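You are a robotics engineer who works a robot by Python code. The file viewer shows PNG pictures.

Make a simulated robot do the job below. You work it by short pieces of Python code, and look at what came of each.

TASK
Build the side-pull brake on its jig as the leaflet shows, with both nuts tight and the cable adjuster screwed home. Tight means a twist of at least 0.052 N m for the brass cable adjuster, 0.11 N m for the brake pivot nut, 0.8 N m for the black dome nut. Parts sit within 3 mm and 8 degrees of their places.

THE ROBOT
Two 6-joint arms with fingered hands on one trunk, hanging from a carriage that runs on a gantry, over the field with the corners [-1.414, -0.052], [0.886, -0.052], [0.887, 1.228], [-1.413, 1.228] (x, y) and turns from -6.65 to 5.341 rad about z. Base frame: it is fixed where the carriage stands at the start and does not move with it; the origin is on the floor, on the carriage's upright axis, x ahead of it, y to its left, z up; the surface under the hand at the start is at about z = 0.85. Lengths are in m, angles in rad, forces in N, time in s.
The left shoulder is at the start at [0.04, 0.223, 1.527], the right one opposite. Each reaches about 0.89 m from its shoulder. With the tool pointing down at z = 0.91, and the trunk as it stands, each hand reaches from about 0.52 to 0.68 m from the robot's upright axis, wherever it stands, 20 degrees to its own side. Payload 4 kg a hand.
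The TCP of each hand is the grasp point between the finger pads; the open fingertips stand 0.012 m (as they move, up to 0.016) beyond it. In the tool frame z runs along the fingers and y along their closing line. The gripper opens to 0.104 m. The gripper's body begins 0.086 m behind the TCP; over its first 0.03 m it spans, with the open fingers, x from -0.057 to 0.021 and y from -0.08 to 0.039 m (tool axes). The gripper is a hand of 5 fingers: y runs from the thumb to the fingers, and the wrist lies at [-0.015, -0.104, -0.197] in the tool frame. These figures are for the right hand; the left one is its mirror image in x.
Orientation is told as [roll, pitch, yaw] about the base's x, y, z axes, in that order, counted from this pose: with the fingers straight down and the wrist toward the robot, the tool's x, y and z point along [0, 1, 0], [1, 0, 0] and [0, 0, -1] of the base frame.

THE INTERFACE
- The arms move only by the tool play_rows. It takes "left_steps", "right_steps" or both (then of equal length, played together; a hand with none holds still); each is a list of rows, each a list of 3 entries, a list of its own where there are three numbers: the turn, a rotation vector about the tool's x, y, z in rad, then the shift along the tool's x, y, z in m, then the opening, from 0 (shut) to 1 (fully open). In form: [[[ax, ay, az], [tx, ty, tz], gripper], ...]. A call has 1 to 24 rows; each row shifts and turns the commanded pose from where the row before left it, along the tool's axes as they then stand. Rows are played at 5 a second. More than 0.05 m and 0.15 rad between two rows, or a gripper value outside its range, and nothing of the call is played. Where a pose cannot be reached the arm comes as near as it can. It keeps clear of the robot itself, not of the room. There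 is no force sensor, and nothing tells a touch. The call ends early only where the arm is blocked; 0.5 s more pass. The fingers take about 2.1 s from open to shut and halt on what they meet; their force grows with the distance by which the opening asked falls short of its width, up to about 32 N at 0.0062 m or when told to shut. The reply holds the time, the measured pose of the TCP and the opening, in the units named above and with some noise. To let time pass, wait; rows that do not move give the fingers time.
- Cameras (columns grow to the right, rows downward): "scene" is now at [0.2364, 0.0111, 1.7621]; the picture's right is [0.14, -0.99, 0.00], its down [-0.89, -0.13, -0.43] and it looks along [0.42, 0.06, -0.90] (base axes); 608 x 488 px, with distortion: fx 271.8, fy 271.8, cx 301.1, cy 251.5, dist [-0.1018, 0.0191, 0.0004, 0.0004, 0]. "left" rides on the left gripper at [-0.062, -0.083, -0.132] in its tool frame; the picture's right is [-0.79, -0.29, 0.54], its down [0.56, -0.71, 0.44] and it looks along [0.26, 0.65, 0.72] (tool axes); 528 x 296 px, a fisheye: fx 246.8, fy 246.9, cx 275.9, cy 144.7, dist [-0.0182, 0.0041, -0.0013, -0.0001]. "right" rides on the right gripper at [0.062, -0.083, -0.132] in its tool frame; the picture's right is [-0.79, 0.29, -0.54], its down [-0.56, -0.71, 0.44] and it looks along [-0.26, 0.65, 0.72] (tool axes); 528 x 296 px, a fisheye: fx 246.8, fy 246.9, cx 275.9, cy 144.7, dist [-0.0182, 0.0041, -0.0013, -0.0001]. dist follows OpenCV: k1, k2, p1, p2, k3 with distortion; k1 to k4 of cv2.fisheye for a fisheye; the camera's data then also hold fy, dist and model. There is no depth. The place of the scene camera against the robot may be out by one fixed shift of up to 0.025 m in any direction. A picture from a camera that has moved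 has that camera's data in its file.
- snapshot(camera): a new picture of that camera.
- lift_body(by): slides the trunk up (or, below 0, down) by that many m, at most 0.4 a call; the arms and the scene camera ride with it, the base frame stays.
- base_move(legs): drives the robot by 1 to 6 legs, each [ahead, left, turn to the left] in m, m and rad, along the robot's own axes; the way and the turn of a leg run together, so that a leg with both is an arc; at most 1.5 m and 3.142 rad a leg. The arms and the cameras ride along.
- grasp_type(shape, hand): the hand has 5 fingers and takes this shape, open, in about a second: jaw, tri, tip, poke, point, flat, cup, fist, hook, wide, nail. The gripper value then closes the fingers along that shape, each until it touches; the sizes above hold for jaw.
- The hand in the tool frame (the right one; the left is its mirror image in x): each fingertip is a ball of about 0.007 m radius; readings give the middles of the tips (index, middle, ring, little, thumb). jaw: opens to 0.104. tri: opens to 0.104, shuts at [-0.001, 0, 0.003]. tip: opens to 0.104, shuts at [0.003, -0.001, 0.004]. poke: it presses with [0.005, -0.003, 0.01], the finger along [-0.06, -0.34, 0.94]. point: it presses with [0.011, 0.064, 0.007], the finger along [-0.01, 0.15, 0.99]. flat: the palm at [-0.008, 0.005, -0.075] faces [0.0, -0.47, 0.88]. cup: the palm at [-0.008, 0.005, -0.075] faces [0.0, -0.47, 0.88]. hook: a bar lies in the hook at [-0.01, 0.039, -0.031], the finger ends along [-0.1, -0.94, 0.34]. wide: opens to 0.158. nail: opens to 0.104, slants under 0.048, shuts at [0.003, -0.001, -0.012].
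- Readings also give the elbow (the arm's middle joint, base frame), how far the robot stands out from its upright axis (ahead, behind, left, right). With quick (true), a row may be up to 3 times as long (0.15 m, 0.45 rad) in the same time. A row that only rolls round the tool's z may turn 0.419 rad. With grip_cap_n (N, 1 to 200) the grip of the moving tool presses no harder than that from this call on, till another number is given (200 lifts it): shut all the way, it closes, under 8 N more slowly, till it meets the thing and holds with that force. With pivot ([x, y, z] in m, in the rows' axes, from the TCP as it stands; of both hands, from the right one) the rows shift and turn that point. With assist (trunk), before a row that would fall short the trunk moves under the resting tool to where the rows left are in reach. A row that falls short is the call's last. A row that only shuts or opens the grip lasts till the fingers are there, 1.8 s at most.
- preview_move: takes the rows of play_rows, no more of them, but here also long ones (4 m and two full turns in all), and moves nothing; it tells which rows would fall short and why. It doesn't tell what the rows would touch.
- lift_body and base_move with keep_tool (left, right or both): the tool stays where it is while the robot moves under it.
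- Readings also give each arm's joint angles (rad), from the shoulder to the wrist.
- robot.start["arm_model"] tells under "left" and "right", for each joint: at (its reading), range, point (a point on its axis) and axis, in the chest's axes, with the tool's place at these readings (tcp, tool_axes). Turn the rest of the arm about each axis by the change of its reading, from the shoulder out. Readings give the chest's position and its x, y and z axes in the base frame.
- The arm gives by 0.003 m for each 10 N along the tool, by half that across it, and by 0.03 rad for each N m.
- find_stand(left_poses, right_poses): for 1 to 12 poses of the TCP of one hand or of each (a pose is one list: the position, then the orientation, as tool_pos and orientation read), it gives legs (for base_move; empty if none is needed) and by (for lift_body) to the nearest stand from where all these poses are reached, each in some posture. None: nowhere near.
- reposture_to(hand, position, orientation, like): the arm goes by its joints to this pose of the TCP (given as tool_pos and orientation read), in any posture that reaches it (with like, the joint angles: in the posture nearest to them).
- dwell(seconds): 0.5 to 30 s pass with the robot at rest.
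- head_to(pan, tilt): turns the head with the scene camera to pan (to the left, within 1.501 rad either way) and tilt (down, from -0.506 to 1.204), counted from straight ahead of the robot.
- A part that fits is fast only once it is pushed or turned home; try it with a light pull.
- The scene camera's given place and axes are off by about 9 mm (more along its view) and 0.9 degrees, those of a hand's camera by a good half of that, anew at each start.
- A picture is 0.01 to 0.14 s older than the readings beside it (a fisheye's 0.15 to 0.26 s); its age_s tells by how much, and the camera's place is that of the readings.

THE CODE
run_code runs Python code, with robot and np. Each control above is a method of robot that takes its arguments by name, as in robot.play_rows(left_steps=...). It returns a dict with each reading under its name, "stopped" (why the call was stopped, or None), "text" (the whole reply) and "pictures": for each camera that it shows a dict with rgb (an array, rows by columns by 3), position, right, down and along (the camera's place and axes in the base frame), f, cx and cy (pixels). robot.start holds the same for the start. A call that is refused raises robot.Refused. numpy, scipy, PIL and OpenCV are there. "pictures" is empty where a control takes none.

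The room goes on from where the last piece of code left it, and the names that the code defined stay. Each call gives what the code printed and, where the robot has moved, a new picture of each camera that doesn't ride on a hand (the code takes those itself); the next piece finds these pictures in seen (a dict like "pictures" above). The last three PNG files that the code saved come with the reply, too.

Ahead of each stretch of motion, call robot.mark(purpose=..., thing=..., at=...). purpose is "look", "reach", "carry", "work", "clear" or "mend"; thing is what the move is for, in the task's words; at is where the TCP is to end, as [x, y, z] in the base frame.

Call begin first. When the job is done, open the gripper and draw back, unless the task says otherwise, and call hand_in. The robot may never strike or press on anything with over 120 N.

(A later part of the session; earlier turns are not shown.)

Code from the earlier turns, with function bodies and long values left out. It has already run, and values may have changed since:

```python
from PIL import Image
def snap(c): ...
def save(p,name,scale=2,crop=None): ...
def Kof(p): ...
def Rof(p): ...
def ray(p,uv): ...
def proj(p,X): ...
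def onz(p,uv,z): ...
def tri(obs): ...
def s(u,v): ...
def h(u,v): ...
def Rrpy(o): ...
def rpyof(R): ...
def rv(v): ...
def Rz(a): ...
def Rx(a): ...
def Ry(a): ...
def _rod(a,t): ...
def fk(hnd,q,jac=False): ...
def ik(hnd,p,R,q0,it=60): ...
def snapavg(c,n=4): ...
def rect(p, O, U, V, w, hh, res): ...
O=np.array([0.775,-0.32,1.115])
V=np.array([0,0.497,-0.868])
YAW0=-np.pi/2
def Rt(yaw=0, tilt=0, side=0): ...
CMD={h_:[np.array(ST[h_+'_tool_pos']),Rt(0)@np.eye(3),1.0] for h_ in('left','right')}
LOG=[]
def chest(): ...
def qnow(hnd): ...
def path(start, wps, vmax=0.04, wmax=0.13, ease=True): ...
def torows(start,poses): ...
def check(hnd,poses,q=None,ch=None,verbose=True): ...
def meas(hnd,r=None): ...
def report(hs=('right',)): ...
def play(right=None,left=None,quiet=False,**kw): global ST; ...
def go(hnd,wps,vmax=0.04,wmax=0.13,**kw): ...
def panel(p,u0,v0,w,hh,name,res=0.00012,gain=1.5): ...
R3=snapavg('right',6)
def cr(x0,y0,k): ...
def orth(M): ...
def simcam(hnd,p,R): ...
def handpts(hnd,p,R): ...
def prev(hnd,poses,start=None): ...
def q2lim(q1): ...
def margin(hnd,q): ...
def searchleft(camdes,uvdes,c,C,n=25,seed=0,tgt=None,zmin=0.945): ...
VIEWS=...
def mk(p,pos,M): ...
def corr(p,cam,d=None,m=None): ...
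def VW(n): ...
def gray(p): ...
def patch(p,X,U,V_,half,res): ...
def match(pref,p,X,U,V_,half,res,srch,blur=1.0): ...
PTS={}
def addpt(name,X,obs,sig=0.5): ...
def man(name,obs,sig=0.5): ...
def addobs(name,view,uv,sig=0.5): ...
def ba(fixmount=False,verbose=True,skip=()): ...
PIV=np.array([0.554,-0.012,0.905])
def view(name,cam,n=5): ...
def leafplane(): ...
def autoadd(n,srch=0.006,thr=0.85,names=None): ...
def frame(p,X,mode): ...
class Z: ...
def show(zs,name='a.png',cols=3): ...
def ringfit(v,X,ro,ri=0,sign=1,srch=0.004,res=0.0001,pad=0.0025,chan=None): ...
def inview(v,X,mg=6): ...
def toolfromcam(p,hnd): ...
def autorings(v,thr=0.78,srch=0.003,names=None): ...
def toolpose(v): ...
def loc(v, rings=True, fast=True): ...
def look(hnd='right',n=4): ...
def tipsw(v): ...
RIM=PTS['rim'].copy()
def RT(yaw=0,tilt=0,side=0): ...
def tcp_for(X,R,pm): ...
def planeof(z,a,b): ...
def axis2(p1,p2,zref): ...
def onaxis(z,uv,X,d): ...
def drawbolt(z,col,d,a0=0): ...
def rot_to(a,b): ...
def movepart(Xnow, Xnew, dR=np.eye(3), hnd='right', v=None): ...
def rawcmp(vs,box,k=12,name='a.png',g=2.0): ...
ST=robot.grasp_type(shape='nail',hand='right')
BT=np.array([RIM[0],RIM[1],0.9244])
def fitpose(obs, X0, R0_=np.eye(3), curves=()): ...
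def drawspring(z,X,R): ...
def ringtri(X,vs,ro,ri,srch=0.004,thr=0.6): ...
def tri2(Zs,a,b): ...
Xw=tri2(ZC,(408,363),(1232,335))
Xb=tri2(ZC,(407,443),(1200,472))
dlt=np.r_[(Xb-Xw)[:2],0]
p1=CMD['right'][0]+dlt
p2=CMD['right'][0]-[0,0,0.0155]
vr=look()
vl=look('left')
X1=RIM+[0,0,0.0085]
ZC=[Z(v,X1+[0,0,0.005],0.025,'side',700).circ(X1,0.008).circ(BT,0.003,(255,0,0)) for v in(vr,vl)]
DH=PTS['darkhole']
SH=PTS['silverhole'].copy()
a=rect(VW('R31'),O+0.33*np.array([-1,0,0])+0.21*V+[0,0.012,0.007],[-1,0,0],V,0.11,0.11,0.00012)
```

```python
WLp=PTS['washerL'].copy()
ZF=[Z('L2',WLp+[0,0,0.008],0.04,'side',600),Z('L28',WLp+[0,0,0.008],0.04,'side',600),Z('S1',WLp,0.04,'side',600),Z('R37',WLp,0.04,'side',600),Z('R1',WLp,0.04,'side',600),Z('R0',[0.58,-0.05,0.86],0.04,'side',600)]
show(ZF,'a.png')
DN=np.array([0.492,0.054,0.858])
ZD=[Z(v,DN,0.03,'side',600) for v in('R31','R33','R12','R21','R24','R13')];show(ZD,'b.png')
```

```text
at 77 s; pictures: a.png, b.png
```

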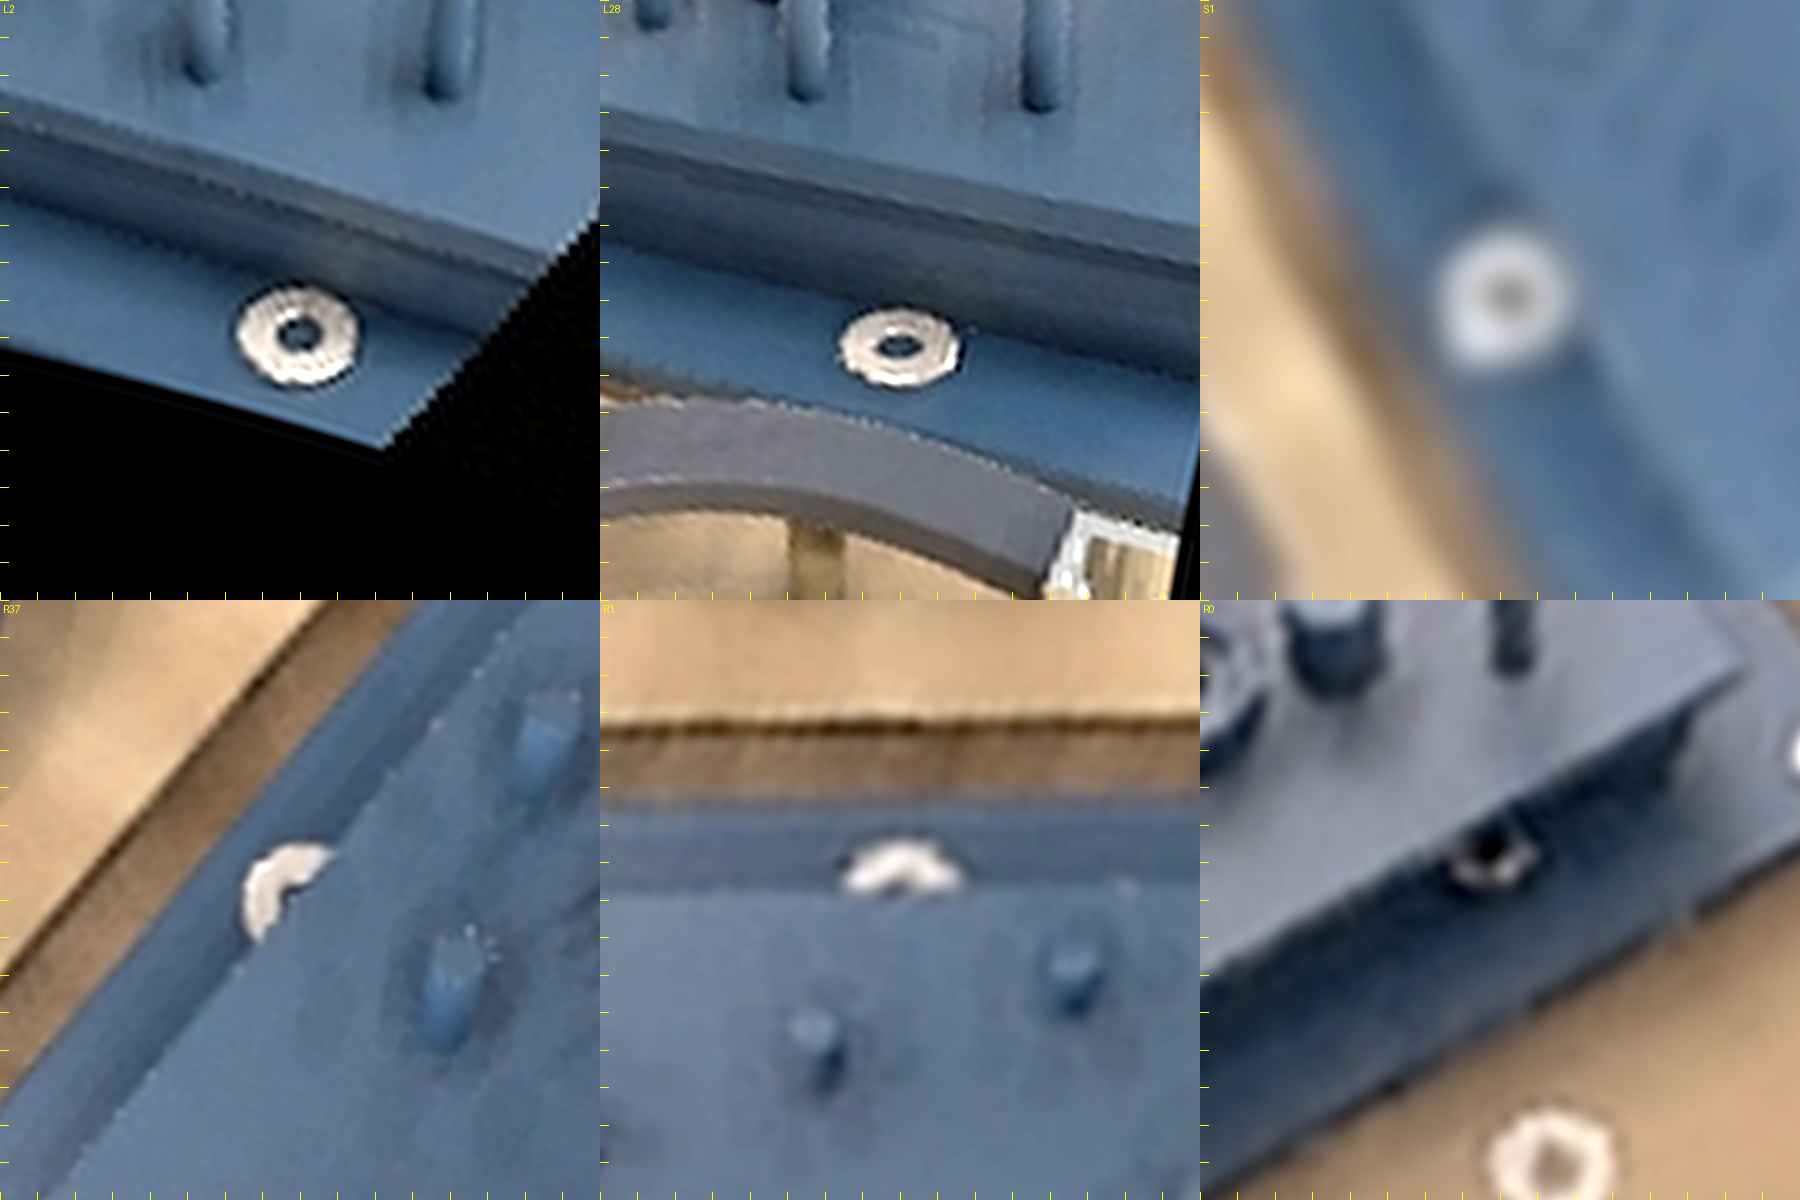

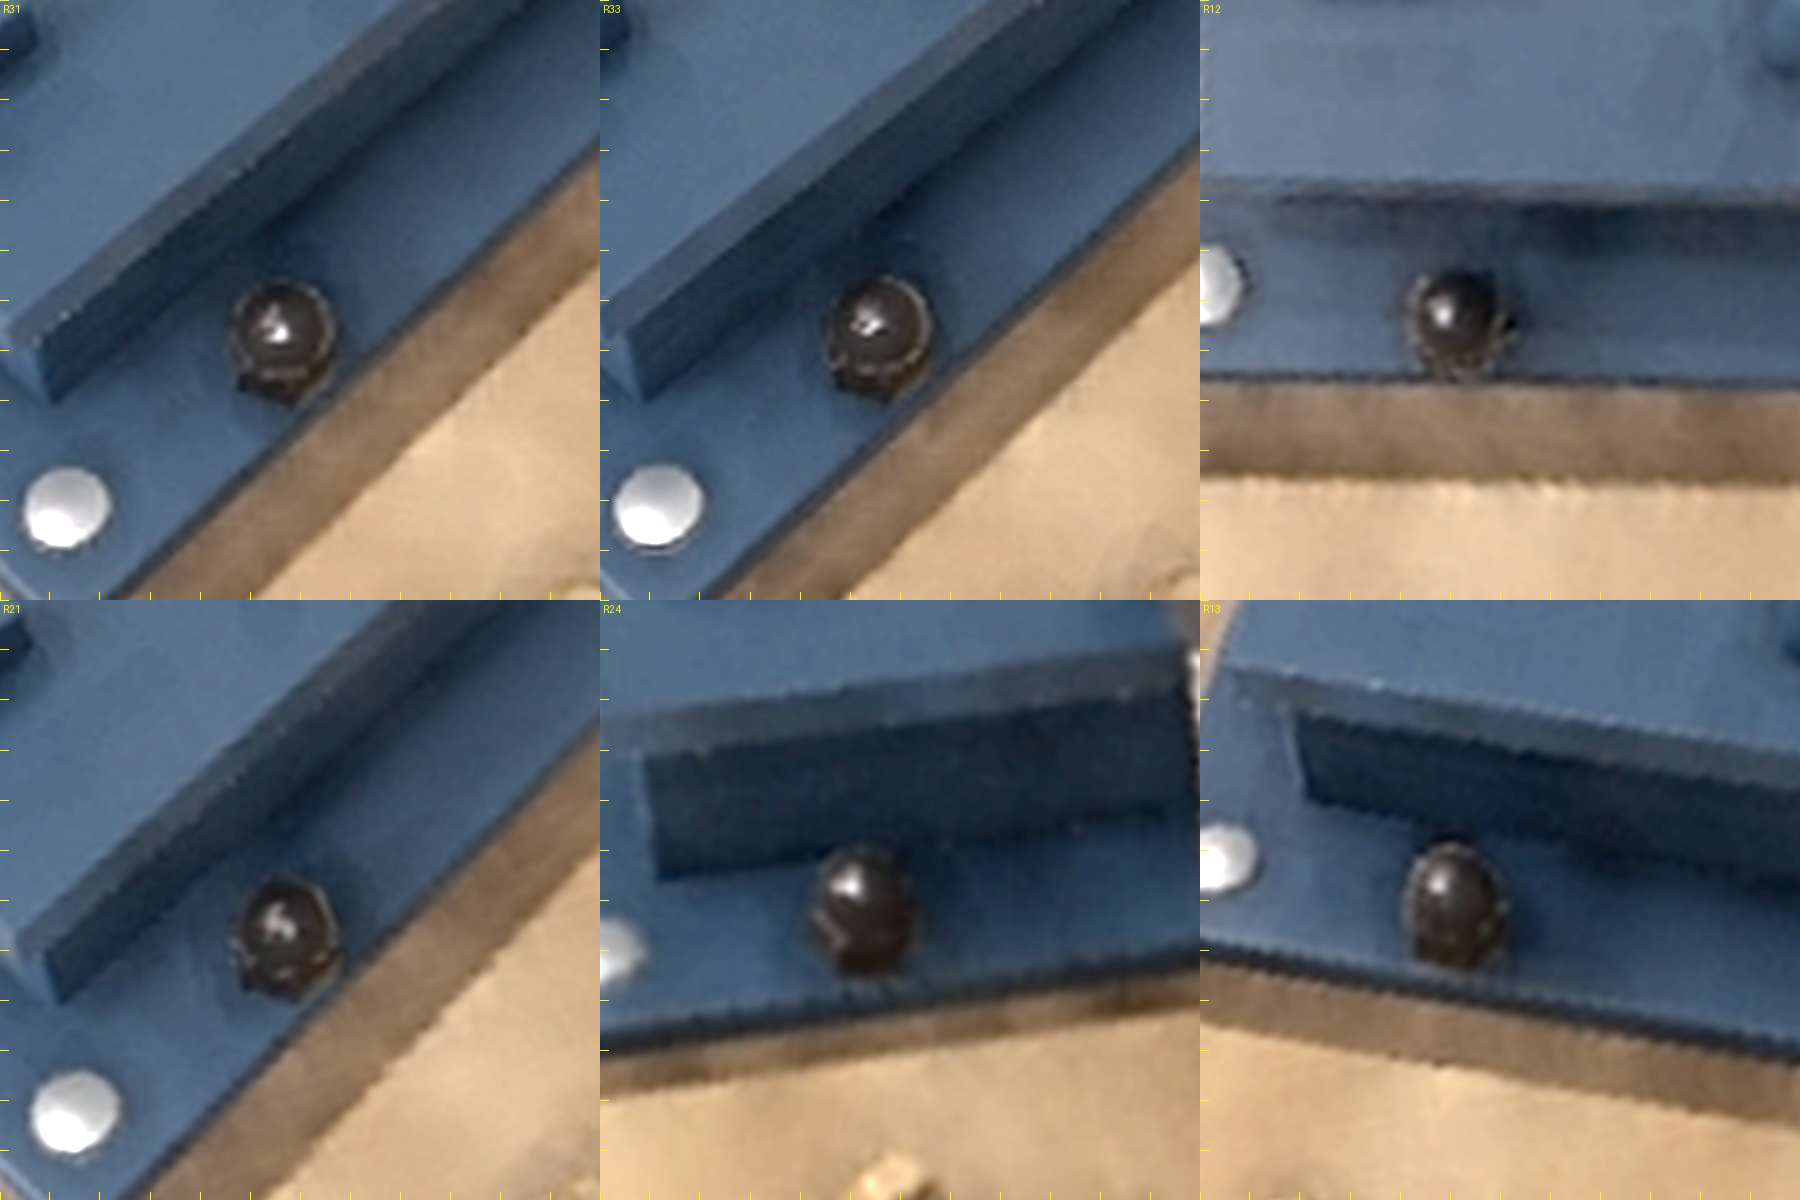

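```python
JX0,JX1,JY0,JY1=0.4858,0.6382,-0.0605,0.092
def rectpts(x0,x1,y0,y1,z): return np.array([[x0,y0,z],[x1,y0,z],[x1,y1,z],[x0,y1,z],[x0,y0,z]])
def drawjig(z):
    z.line(rectpts(JX0,JX1,JY0,JY1,0.8525));z.line(rectpts(0.5,0.621,-0.0455,0.0825,0.880),(255,0,0));return z
show([drawjig(Z(v,[0.562,0.016,0.87],0.1,'side',700)) for v in('R0','R1','R13','L2','R37','R18')],'a.png')
def yawrange(hnd,p,c,C,y0=0.8,tilt=0,side=0,q0=None):
    q0=np.array([0.25,0.1,1.3,0.5,-1.1,-0.5]) if q0 is None else q0
    q0,e=ik(hnd,C.T@(np.array(p)-c),C.T@Rt(y0,tilt,side),q0,100)
    if e>1e-3 or margin(hnd,q0)<0:return None
    lim=[]
    for sg in(-1,1):
        q=q0.copy();a=y0
        while abs(a)<4:
            q1,e=ik(hnd,C.T@(np.array(p)-c),C.T@Rt(a+sg*0.05,tilt,side),q,20)
            if e>1e-3 or np.abs(q1-q).max()>0.4 or margin(hnd,q1)<0 or q1[2]<0.3:break
            q=q1;a+=sg*0.05
        lim.append(int(np.degrees(a)))
    return lim
T_=dict(darkpick=[0.68,0.022,0.885],darkplace=[0.515,0.015,0.93],silverpick=[0.757,-0.087,0.89],silverplace=[0.591,0.01,0.94],wB=[0.568,-0.083,0.848],wL=[0.63,0.023,0.85],piv=[0.555,-0.012,0.92])
for xb,yb,hd,dz in((0.886,0.5,0,0),(0.886,0.5,0,0.05),(0.886,0.46,0,0),(0.886,0.54,0,0),(0.86,0.5,0.1,0)):
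    c_=np.array([xb,yb,1.4458+dz]);C_=Rz(YAW0+hd)
    print(xb,yb,hd,dz,{k:yawrange('right',p,c_,C_,1.2) for k,p in T_.items()})
```

```text
0.886 0.5 0 0 {'darkpick': [0, 177], 'darkplace': [-177, 163], 'silverpick': [25, 85], 'silverplace': [-143, 123], 'wB': None, 'wL': [-48, 131], 'piv': [-157, 126]}
0.886 0.5 0 0.05 {'darkpick': [-8, 126], 'darkplace': [-154, 111], 'silverpick': [17, 68], 'silverplace': [-166, 140], 'wB': None, 'wL': [-74, 100], 'piv': [-131, 100]}
0.886 0.46 0 0 {'darkpick': [2, 137], 'darkplace': [-140, 120], 'silverpick': [34, 108], 'silverplace': [-65, 114], 'wB': [-103, 74], 'wL': [-40, 174], 'piv': [-154, 131]}
0.886 0.54 0 0 {'darkpick': [-5, 123], 'darkplace': [-146, 105], 'silverpick': None, 'silverplace': [-151, 128], 'wB': None, 'wL': [-60, 103], 'piv': [-126, 94]}
0.86 0.5 0.1 0 {'darkpick': [-5, 183], 'darkplace': [-137, 126], 'silverpick': [20, 100], 'silverplace': [-128, 123], 'wB': [-91, 68], 'wL': [-65, 177], 'piv': [-169, 169]}
at 77 s; pictures: none, as the robot has not moved
```

View /workdir/runs/start0/a.png

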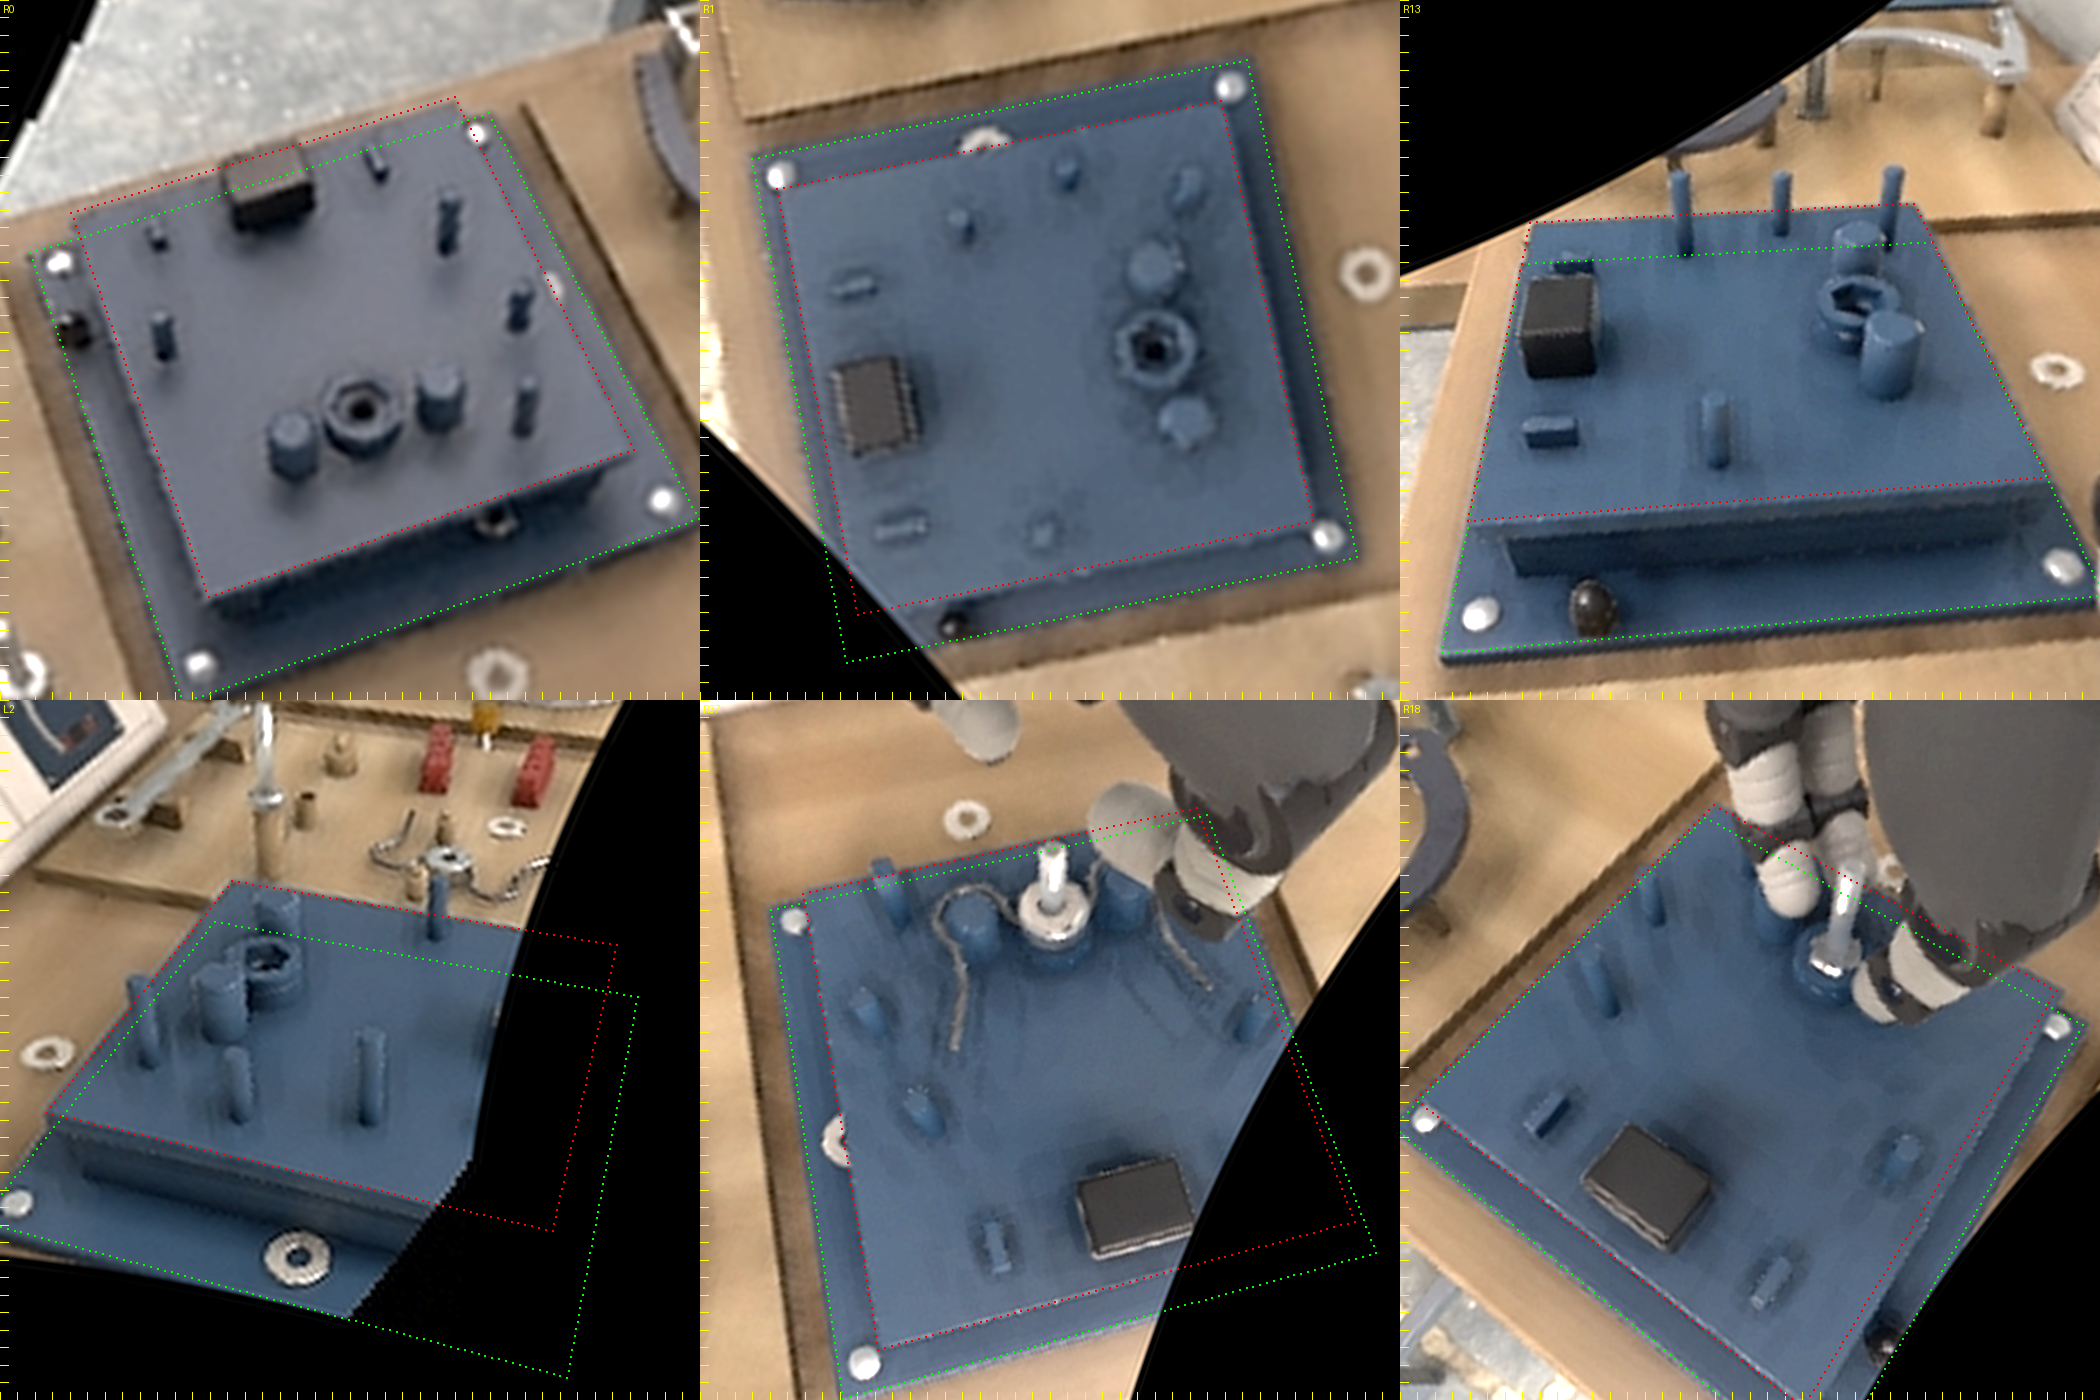

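```python
def show(zs,name='a.png',cols=3):
    w=zs[0].size;rows=(len(zs)+cols-1)//cols;im=Image.new('RGB',(w*min(cols,len(zs)),w*rows))
    for i,z in enumerate(zs):im.paste(z.im,((i%cols)*w,(i//cols)*w))
    assert max(im.size)<=2000
    im.save(name)
T_=dict(darkpick=[0.72,-0.005,0.883],darkplace=[0.555,-0.012,0.945],darkseat=[0.555,-0.012,0.91],silverpick=[0.757,-0.087,0.89],silverup=[0.757,-0.087,0.96],silverplace=[0.591,0.01,0.945],silverseat=[0.591,0.01,0.915],wB=[0.568,-0.083,0.846],wL=[0.63,0.023,0.85])
for xb,yb,hd,dz in((0.30,0.5,0,0),(0.30,0.48,0,0),(0.32,0.48,0,0),(0.32,0.48,0,0.03),(0.34,0.48,0,0.0)):
    c_=np.array([xb,yb,1.4458+dz]);C_=Rz(YAW0+hd)
    print(xb,yb,hd,dz,{k:yawrange('left',p,c_,C_,0.0,q0=np.array([0.25,0.1,1.3,0,-1.1,0])) for k,p in T_.items()})
show([Z(v,[0.843,-0.02,0.89],0.13,'side',600).line(np.array([[0.843,-0.072,0.978],[0.843,0.082,0.715]])) for v in('R18','R37','R4','R1','L1','L0')])
```

```text
0.3 0.5 0 0 {'darkpick': [-83, 134], 'darkplace': [-174, 31], 'darkseat': [-137, 37], 'silverpick': [-34, 85], 'silverup': [-54, 108], 'silverplace': [-120, 77], 'silverseat': [-171, 169], 'wB': [-63, 77], 'wL': [-111, 146]}
0.3 0.48 0 0 {'darkpick': [-94, 148], 'darkplace': [-120, 28], 'darkseat': [-174, 34], 'silverpick': [-42, 97], 'silverup': [-65, 120], 'silverplace': [-114, 63], 'silverseat': [-131, 151], 'wB': [-71, 88], 'wL': [-131, 169]}
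0.32 0.48 0 0 {'darkpick': [-100, 151], 'darkplace': [-120, 14], 'darkseat': [-174, 17], 'silverpick': [-48, 100], 'silverup': [-71, 123], 'silverplace': [-114, 37], 'silverseat': [-128, 42], 'wB': [-74, 85], 'wL': [-143, 169]}
0.32 0.48 0 0.03 {'darkpick': [-85, 137], 'darkplace': [-174, 17], 'darkseat': [-146, 22], 'silverpick': [-37, 88], 'silverup': [-63, 114], 'silverplace': [-128, 42], 'silverseat': [-171, 51], 'wB': [-63, 71], 'wL': [-114, 143]}
0.34 0.48 0 0.0 {'darkpick': [-108, 154], 'darkplace': [-120, 0], 'darkseat': [-177, 5], 'silverpick': [-54, 103], 'silverup': [-77, 126], 'silverplace': [-114, 22], 'silverseat': [-128, 25], 'wB': [-77, 85], 'wL': [-151, 166]}
at 77 s; pictures: a.png
```

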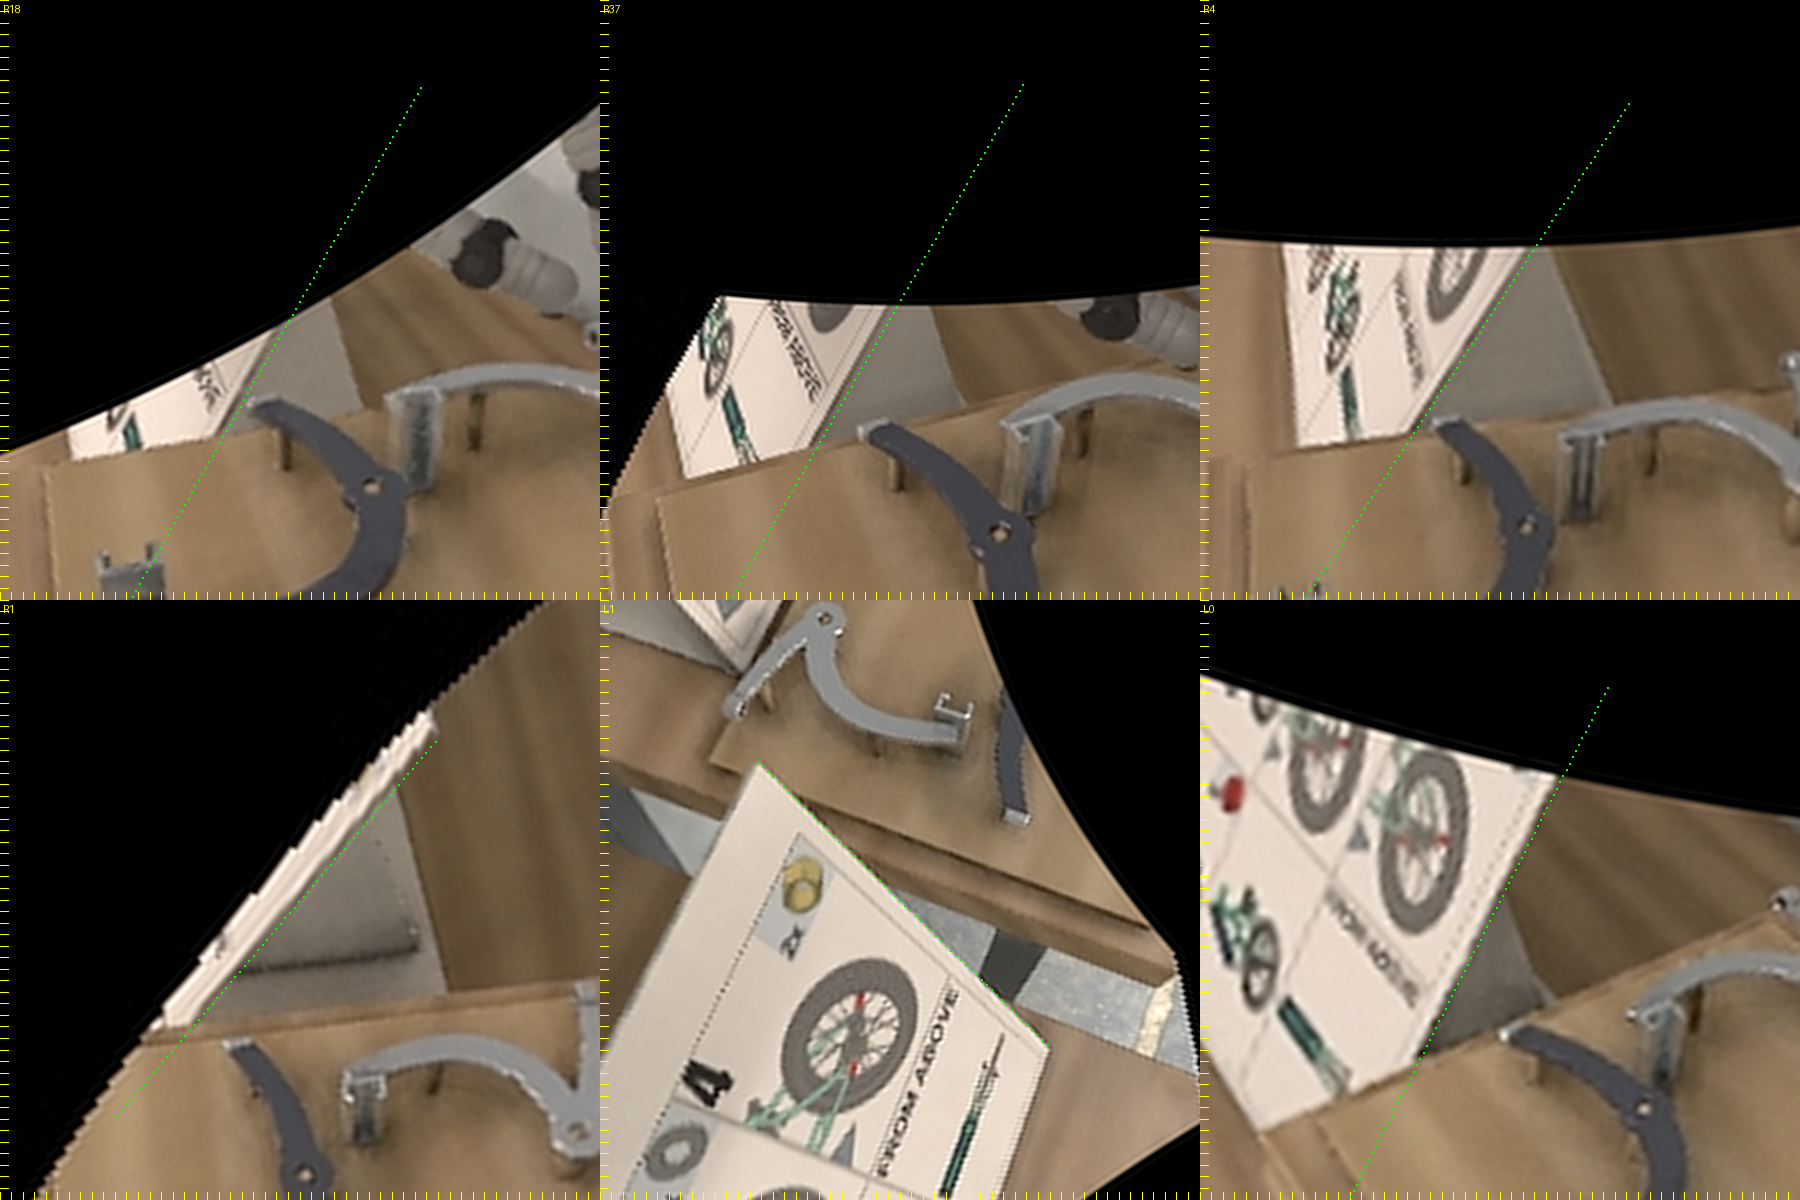

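```python
XB=0.295
cm=np.array([2*PIV[0]-XB,0.499,1.4458]);Cm=Rz(YAW0)
sols=searchleft(np.array([0.82,0.04,1.01]),np.array([420,130]),cm,Cm,n=5,zmin=0.95)
qR=sols[0].copy()
cF=np.array([XB,0.499,1.4458])
p,R=fk('right',qR);pR=cF+Cm@p;RR_=Cm@R
cam=simcam('right',pR,RR_);print(qR,pR,cam['position'],proj(cam,PIV),proj(cam,[0.72,-0.05,0.89]),proj(cam,[0.58,-0.05,0.855]));print(handpts('right',pR,RR_))
cI=np.array([0.49,0.499,1.4458])
# stage 1: left keeps its place while the base moves
q=qnow('left')
for x in np.linspace(0.74,0.49,6):
    q=check('left',[tuple(CMD['left'])],q=q,ch=(np.array([x,0.499,1.4458]),Cm))[3]
PL=path(CMD['left'],[([0.715,-0.01,0.965],Rt(0.0),0.4)]);qI=check('left',PL,q=q,ch=(cI,Cm))[3]
st=(CMD['right'][0]+[-0.25,0,0],CMD['right'][1],0.2)
PR=path(st,[(pR,RR_,0.1)]);q=check('right',PR,ch=(cI,Cm))[3]
for x in np.linspace(0.49,XB,4):
    q=check('right',[PR[-1]],q=q,ch=(np.array([x,0.499,1.4458]),Cm))[3]
print([handpts('right',a,b)[:,2].min().round(3) for a,b,_ in PR],[handpts('left',a,b)[:,2].min().round(3) for a,b,_ in PL])
```

```text
0.55 q [ 0.49 -0.23  0.92  1.27 -0.97 -1.5 ] tcp [ 0.717 -0.087  0.957] z [-0.66 -0.22 -0.72] y [-0.61 -0.41  0.68] cam [0.827 0.03  1.005] uv [422. 137.] [400. 124.] wrist [ 0.916 -0.014  1.026]
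[ 0.4887 -0.2296  0.9151  1.266  -0.9687 -1.5045] [ 0.3905 -0.0874  0.9568] [0.2809 0.03   1.0046] [129.6326 137.2049] [144.4884 117.0202] [143.1965 171.8904]
[[ 0.3971 -0.0896  0.9495]
 [ 0.4158 -0.0896  1.0359]
 [ 0.376  -0.1517  1.019 ]
 [ 0.3274 -0.0556  0.9589]
 [ 0.2815  0.0311  1.004 ]
 [ 0.1916 -0.0137  1.0263]
 [ 0.3003 -0.1136  1.0215]]
check left n 1 err 0.0000 margin 0.01 jump 0.01 q [ 0.15 -0.18  1.34  1.4  -0.75 -1.52]
check left n 1 err 0.0000 margin 0.12 jump 0.11 q [ 0.14 -0.07  1.37  1.48 -0.77 -1.49]
check left n 1 err 0.0000 margin 0.24 jump 0.12 q [ 0.14  0.05  1.38  1.59 -0.8  -1.49]
check left n 1 err 0.0000 margin 0.35 jump 0.13 q [ 0.15  0.16  1.35  1.72 -0.82 -1.51]
check left n 1 err 0.0000 margin 0.46 jump 0.14 q [ 0.17  0.27  1.29  1.86 -0.86 -1.56]
check left n 1 err 0.0000 margin 0.56 jump 0.13 q [ 0.2   0.37  1.19  1.99 -0.92 -1.62]
check left n 9 err 0.0000 margin 0.05 jump 0.33 q [ 0.09 -0.14  1.76 -0.13 -1.2  -0.03]
check right n 8 err 0.0000 margin 0.10 jump 0.21 q [ 0.46  0.13  1.    1.55 -1.18 -1.49]
check right n 1 err 0.0000 margin 0.35 jump 0.00 q [ 0.46  0.13  1.    1.55 -1.18 -1.49]
check right n 1 err 0.0000 margin 0.23 jump 0.12 q [ 0.44  0.    1.04  1.43 -1.12 -1.46]
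check right n 1 err 0.0000 margin 0.11 jump 0.12 q [ 0.45 -0.12  1.01  1.33 -1.05 -1.46]
check right n 1 err 0.0000 margin 0.01 jump 0.11 q [ 0.49 -0.23  0.92  1.27 -0.97 -1.5 ]
[np.float64(0.933), np.float64(0.935), np.float64(0.937), np.float64(0.94), np.float64(0.942), np.float64(0.944), np.float64(0.947), np.float64(0.95)] [np.float64(0.95), np.float64(0.95), np.float64(0.951), np.float64(0.951), np.float64(0.952), np.float64(0.952), np.float64(0.953), np.float64(0.954), np.float64(0.955)]
at 77 s; pictures: none, as the robot has not moved
```

```python
robot.mark(purpose='reach',thing='dark brake arm',at=[0.72,-0.005,0.883])
b0=np.array(ST['robot x, y, heading'])
ST=robot.base_move(legs=[[0,-0.25,0]],keep_tool='left')
print([l_ for l_ in ST['text'].split('\n') if not l_.startswith(('left_f','right_f'))])
b1=np.array(ST['robot x, y, heading'])
CMD['right'][0]=np.r_[b1[:2],0]+Rz(b1[2]-b0[2])@(CMD['right'][0]-np.r_[b0[:2],0]);CMD['right'][1]=Rz(b1[2]-b0[2])@CMD['right'][1]
report(('right','left'))
```

```text
['time_s: 82.6', 'left_tool_pos: [0.7173, -0.0634, 0.9562]', 'left_orientation: [-0.163, -0.862, -2.23]', 'left_width: 0.0084', 'left_shape: jaw', 'left_joint angles: [0.204, 0.37, 0.0, 1.189, 1.986, -0.925, -1.616]', 'left_elbow: [0.8367, 0.3643, 1.142]', 'right_tool_pos: [0.3048, -0.0161, 0.9396]', 'right_orientation: [-0.007, 0.001, -1.188]', 'right_width: 0.0229', 'right_shape: nail', 'right_joint angles: [0.129, -0.134, 0.0, 1.667, 0.112, -1.196, -0.419]', 'right_elbow: [0.3125, 0.3883, 1.1163]', 'trunk travel left (down, up): [-0.62, 0.18]', 'robot x, y, heading: [0.4884, 0.4997, -1.575]', 'stands out: [0.606, 0.094, 0.451, 0.286]', 'chest position: [0.4896, 0.499, 1.447]', 'chest axes: [[-0.0008, -1.0, 0.0], [1.0, -0.0008, -0.0002], [0.0002, 0.0, 1.0]]',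 'head pan, tilt: [0.145, 1.129]']
right t 82.6 cmd [ 0.2999 -0.0168  0.9409] meas-cmd mm [ 4.9  0.7 -1.3] rot mrad [ 1.  5. -1.] w 0.0229 chest z 1.447 stopped None
left t 82.6 cmd [ 0.7159 -0.0636  0.9559] meas-cmd mm [1.4 0.2 0.3] rot mrad [ 4. -1. -0.] w 0.0084 chest z 1.447 stopped None
at 83 s; pictures: scene
```

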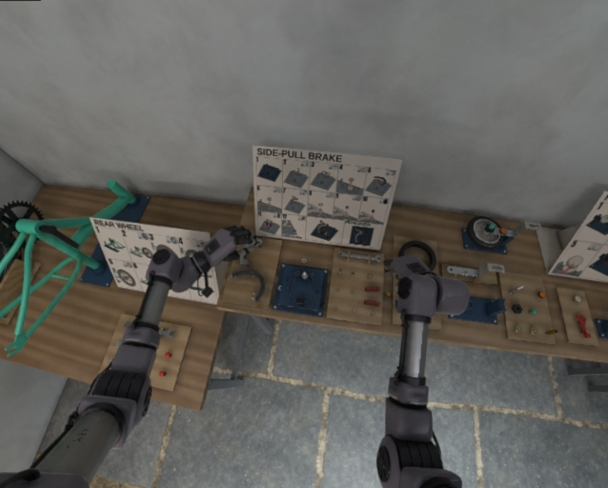

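```python
prevR=[l_ for l_ in LOG if l_[0]=='right'][-1]
CMD['right'][0]=prevR[1]+[-0.2488,0,0];CMD['right'][1]=Rz(0.0008)@prevR[2]
CMD['left'][0]=CMD['left'][0]+[0.001,0,0]
pR=pR+[-0.008,0,0]
PL=path(CMD['left'],[([0.718,-0.008,0.96],Rt(0.0),0.3)])
PR=path(CMD['right'],[(pR,RR_,0.1)],wmax=0.125)
print(prev('left',PL),prev('right',PR))
play(right=PR,left=PL)
ST=robot.base_move(legs=[[0,XB-0.4896,0]],keep_tool='both')
print([l_ for l_ in ST['text'].split('\n') if not l_.startswith(('left_f','right_f'))])
report(('right','left'))
```

```text
every row is in reach every row is in reach
NOTE ["left joints allow a turn about the tool's z of: [2.094, -0.175]", "right joints allow a turn about the tool's z of: [1.396, -0.349]"]
right t 84.9 cmd [ 0.3825 -0.0874  0.9568] meas-cmd mm [ 1.4  0.9 -1.4] rot mrad [-2.  1. -5.] w 0.0096 chest z 1.447 stopped None
left t 84.9 cmd [ 0.718 -0.008  0.96 ] meas-cmd mm [ 1.5 -0.1  0.5] rot mrad [ 4. -1.  5.] w 0.0288 chest z 1.447 stopped None
['time_s: 89.5', 'left_tool_pos: [0.7189, -0.0068, 0.9608]', 'left_orientation: [-0.002, 0.004, -1.57]', 'left_width: 0.0286', 'left_shape: jaw', 'left_joint angles: [0.066, 0.454, 0.0, 1.653, 0.433, -1.07, 0.045]', 'left_elbow: [0.6697, 0.4083, 1.1393]', 'right_tool_pos: [0.3828, -0.0866, 0.9561]', 'right_orientation: [0.182, -0.745, -0.6]', 'right_width: 0.0095', 'right_shape: nail', 'right_joint angles: [0.48, -0.218, 0.0, 0.927, 1.274, -0.974, -1.506]', 'right_elbow: [0.1459, 0.2767, 1.1636]', 'trunk travel left (down, up): [-0.62, 0.18]', 'robot x, y, heading: [0.297, 0.4996, -1.572]', 'stands out: [0.635, 0.094, 0.486, 0.289]', 'chest position: [0.2947, 0.5004, 1.447]', 'chest axes: [[-0.0007, -1.0, 0.0], [1.0, -0.0007, 0.0002], [-0.0002, 0.0, 1.0]]', 'head pan, tilt: [0.145, 1.129]']
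right t 89.5 cmd [ 0.3825 -0.0874  0.9568] meas-cmd mm [ 0.3  0.8 -0.7] rot mrad [-1.  2. -5.] w 0.0095 chest z 1.447 stopped None
left t 89.5 cmd [ 0.718 -0.008  0.96 ] meas-cmd mm [0.9 1.2 0.8] rot mrad [4. 2. 1.] w 0.0286 chest z 1.447 stopped None
at 89 s; pictures: scene
```

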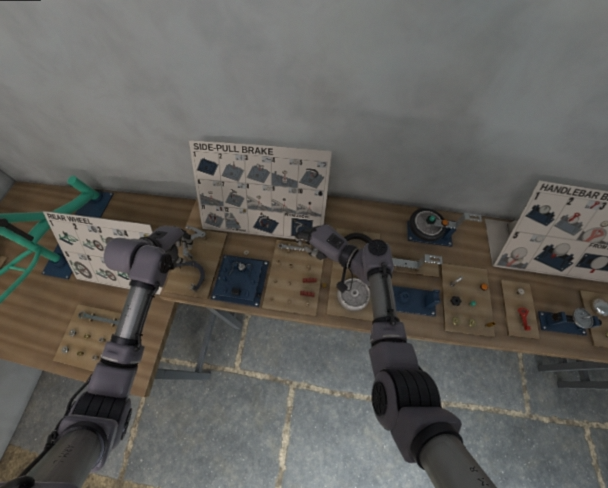

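```python
ST=robot.grasp_type(shape='tri',hand='left');CMD['left'][2]=1.0
print(ST['left_fingertips'])
vr=look();vl=look('left')
save(VIEWS[vr][1],'r.png',2.5);save(VIEWS[vl][1],'l.png',2.5)
ZD=[Z(v,DH,0.025,m,600).circ(DH,0.0033).circ(DH,0.0105) for v,m in((vl,'top'),(vl,'side'),(vr,'side'),('R37','top'),('L28','side'),('R18','side'))];show(ZD)
```

```text
[[-0.0099, 0.0536, 0.0051], [0.0097, 0.059, 0.0041], [0.0258, -0.0089, -0.0526], [0.0417, -0.0105, -0.0558], [0.0003, -0.0596, 0.0013]]
R38 leaf 51 ['washerB', 'scr_br', 'scr_fr'] delta [-1.  -0.3 -1.3 -2.   1.  -0.1] tool-cmd [-2.6  2.6 -1.1] [ 0.   3.9 -6.3]
L29 leaf 23 ['washerB', 'scr_bl'] delta [-2.3  1.7  0.2 -0.5 -0.1  1. ] tool-cmd [-1.1  0.2 -0.8] [1.7 4.5 2.5]
at 93 s; pictures: scene, r.png, l.png, a.png
```

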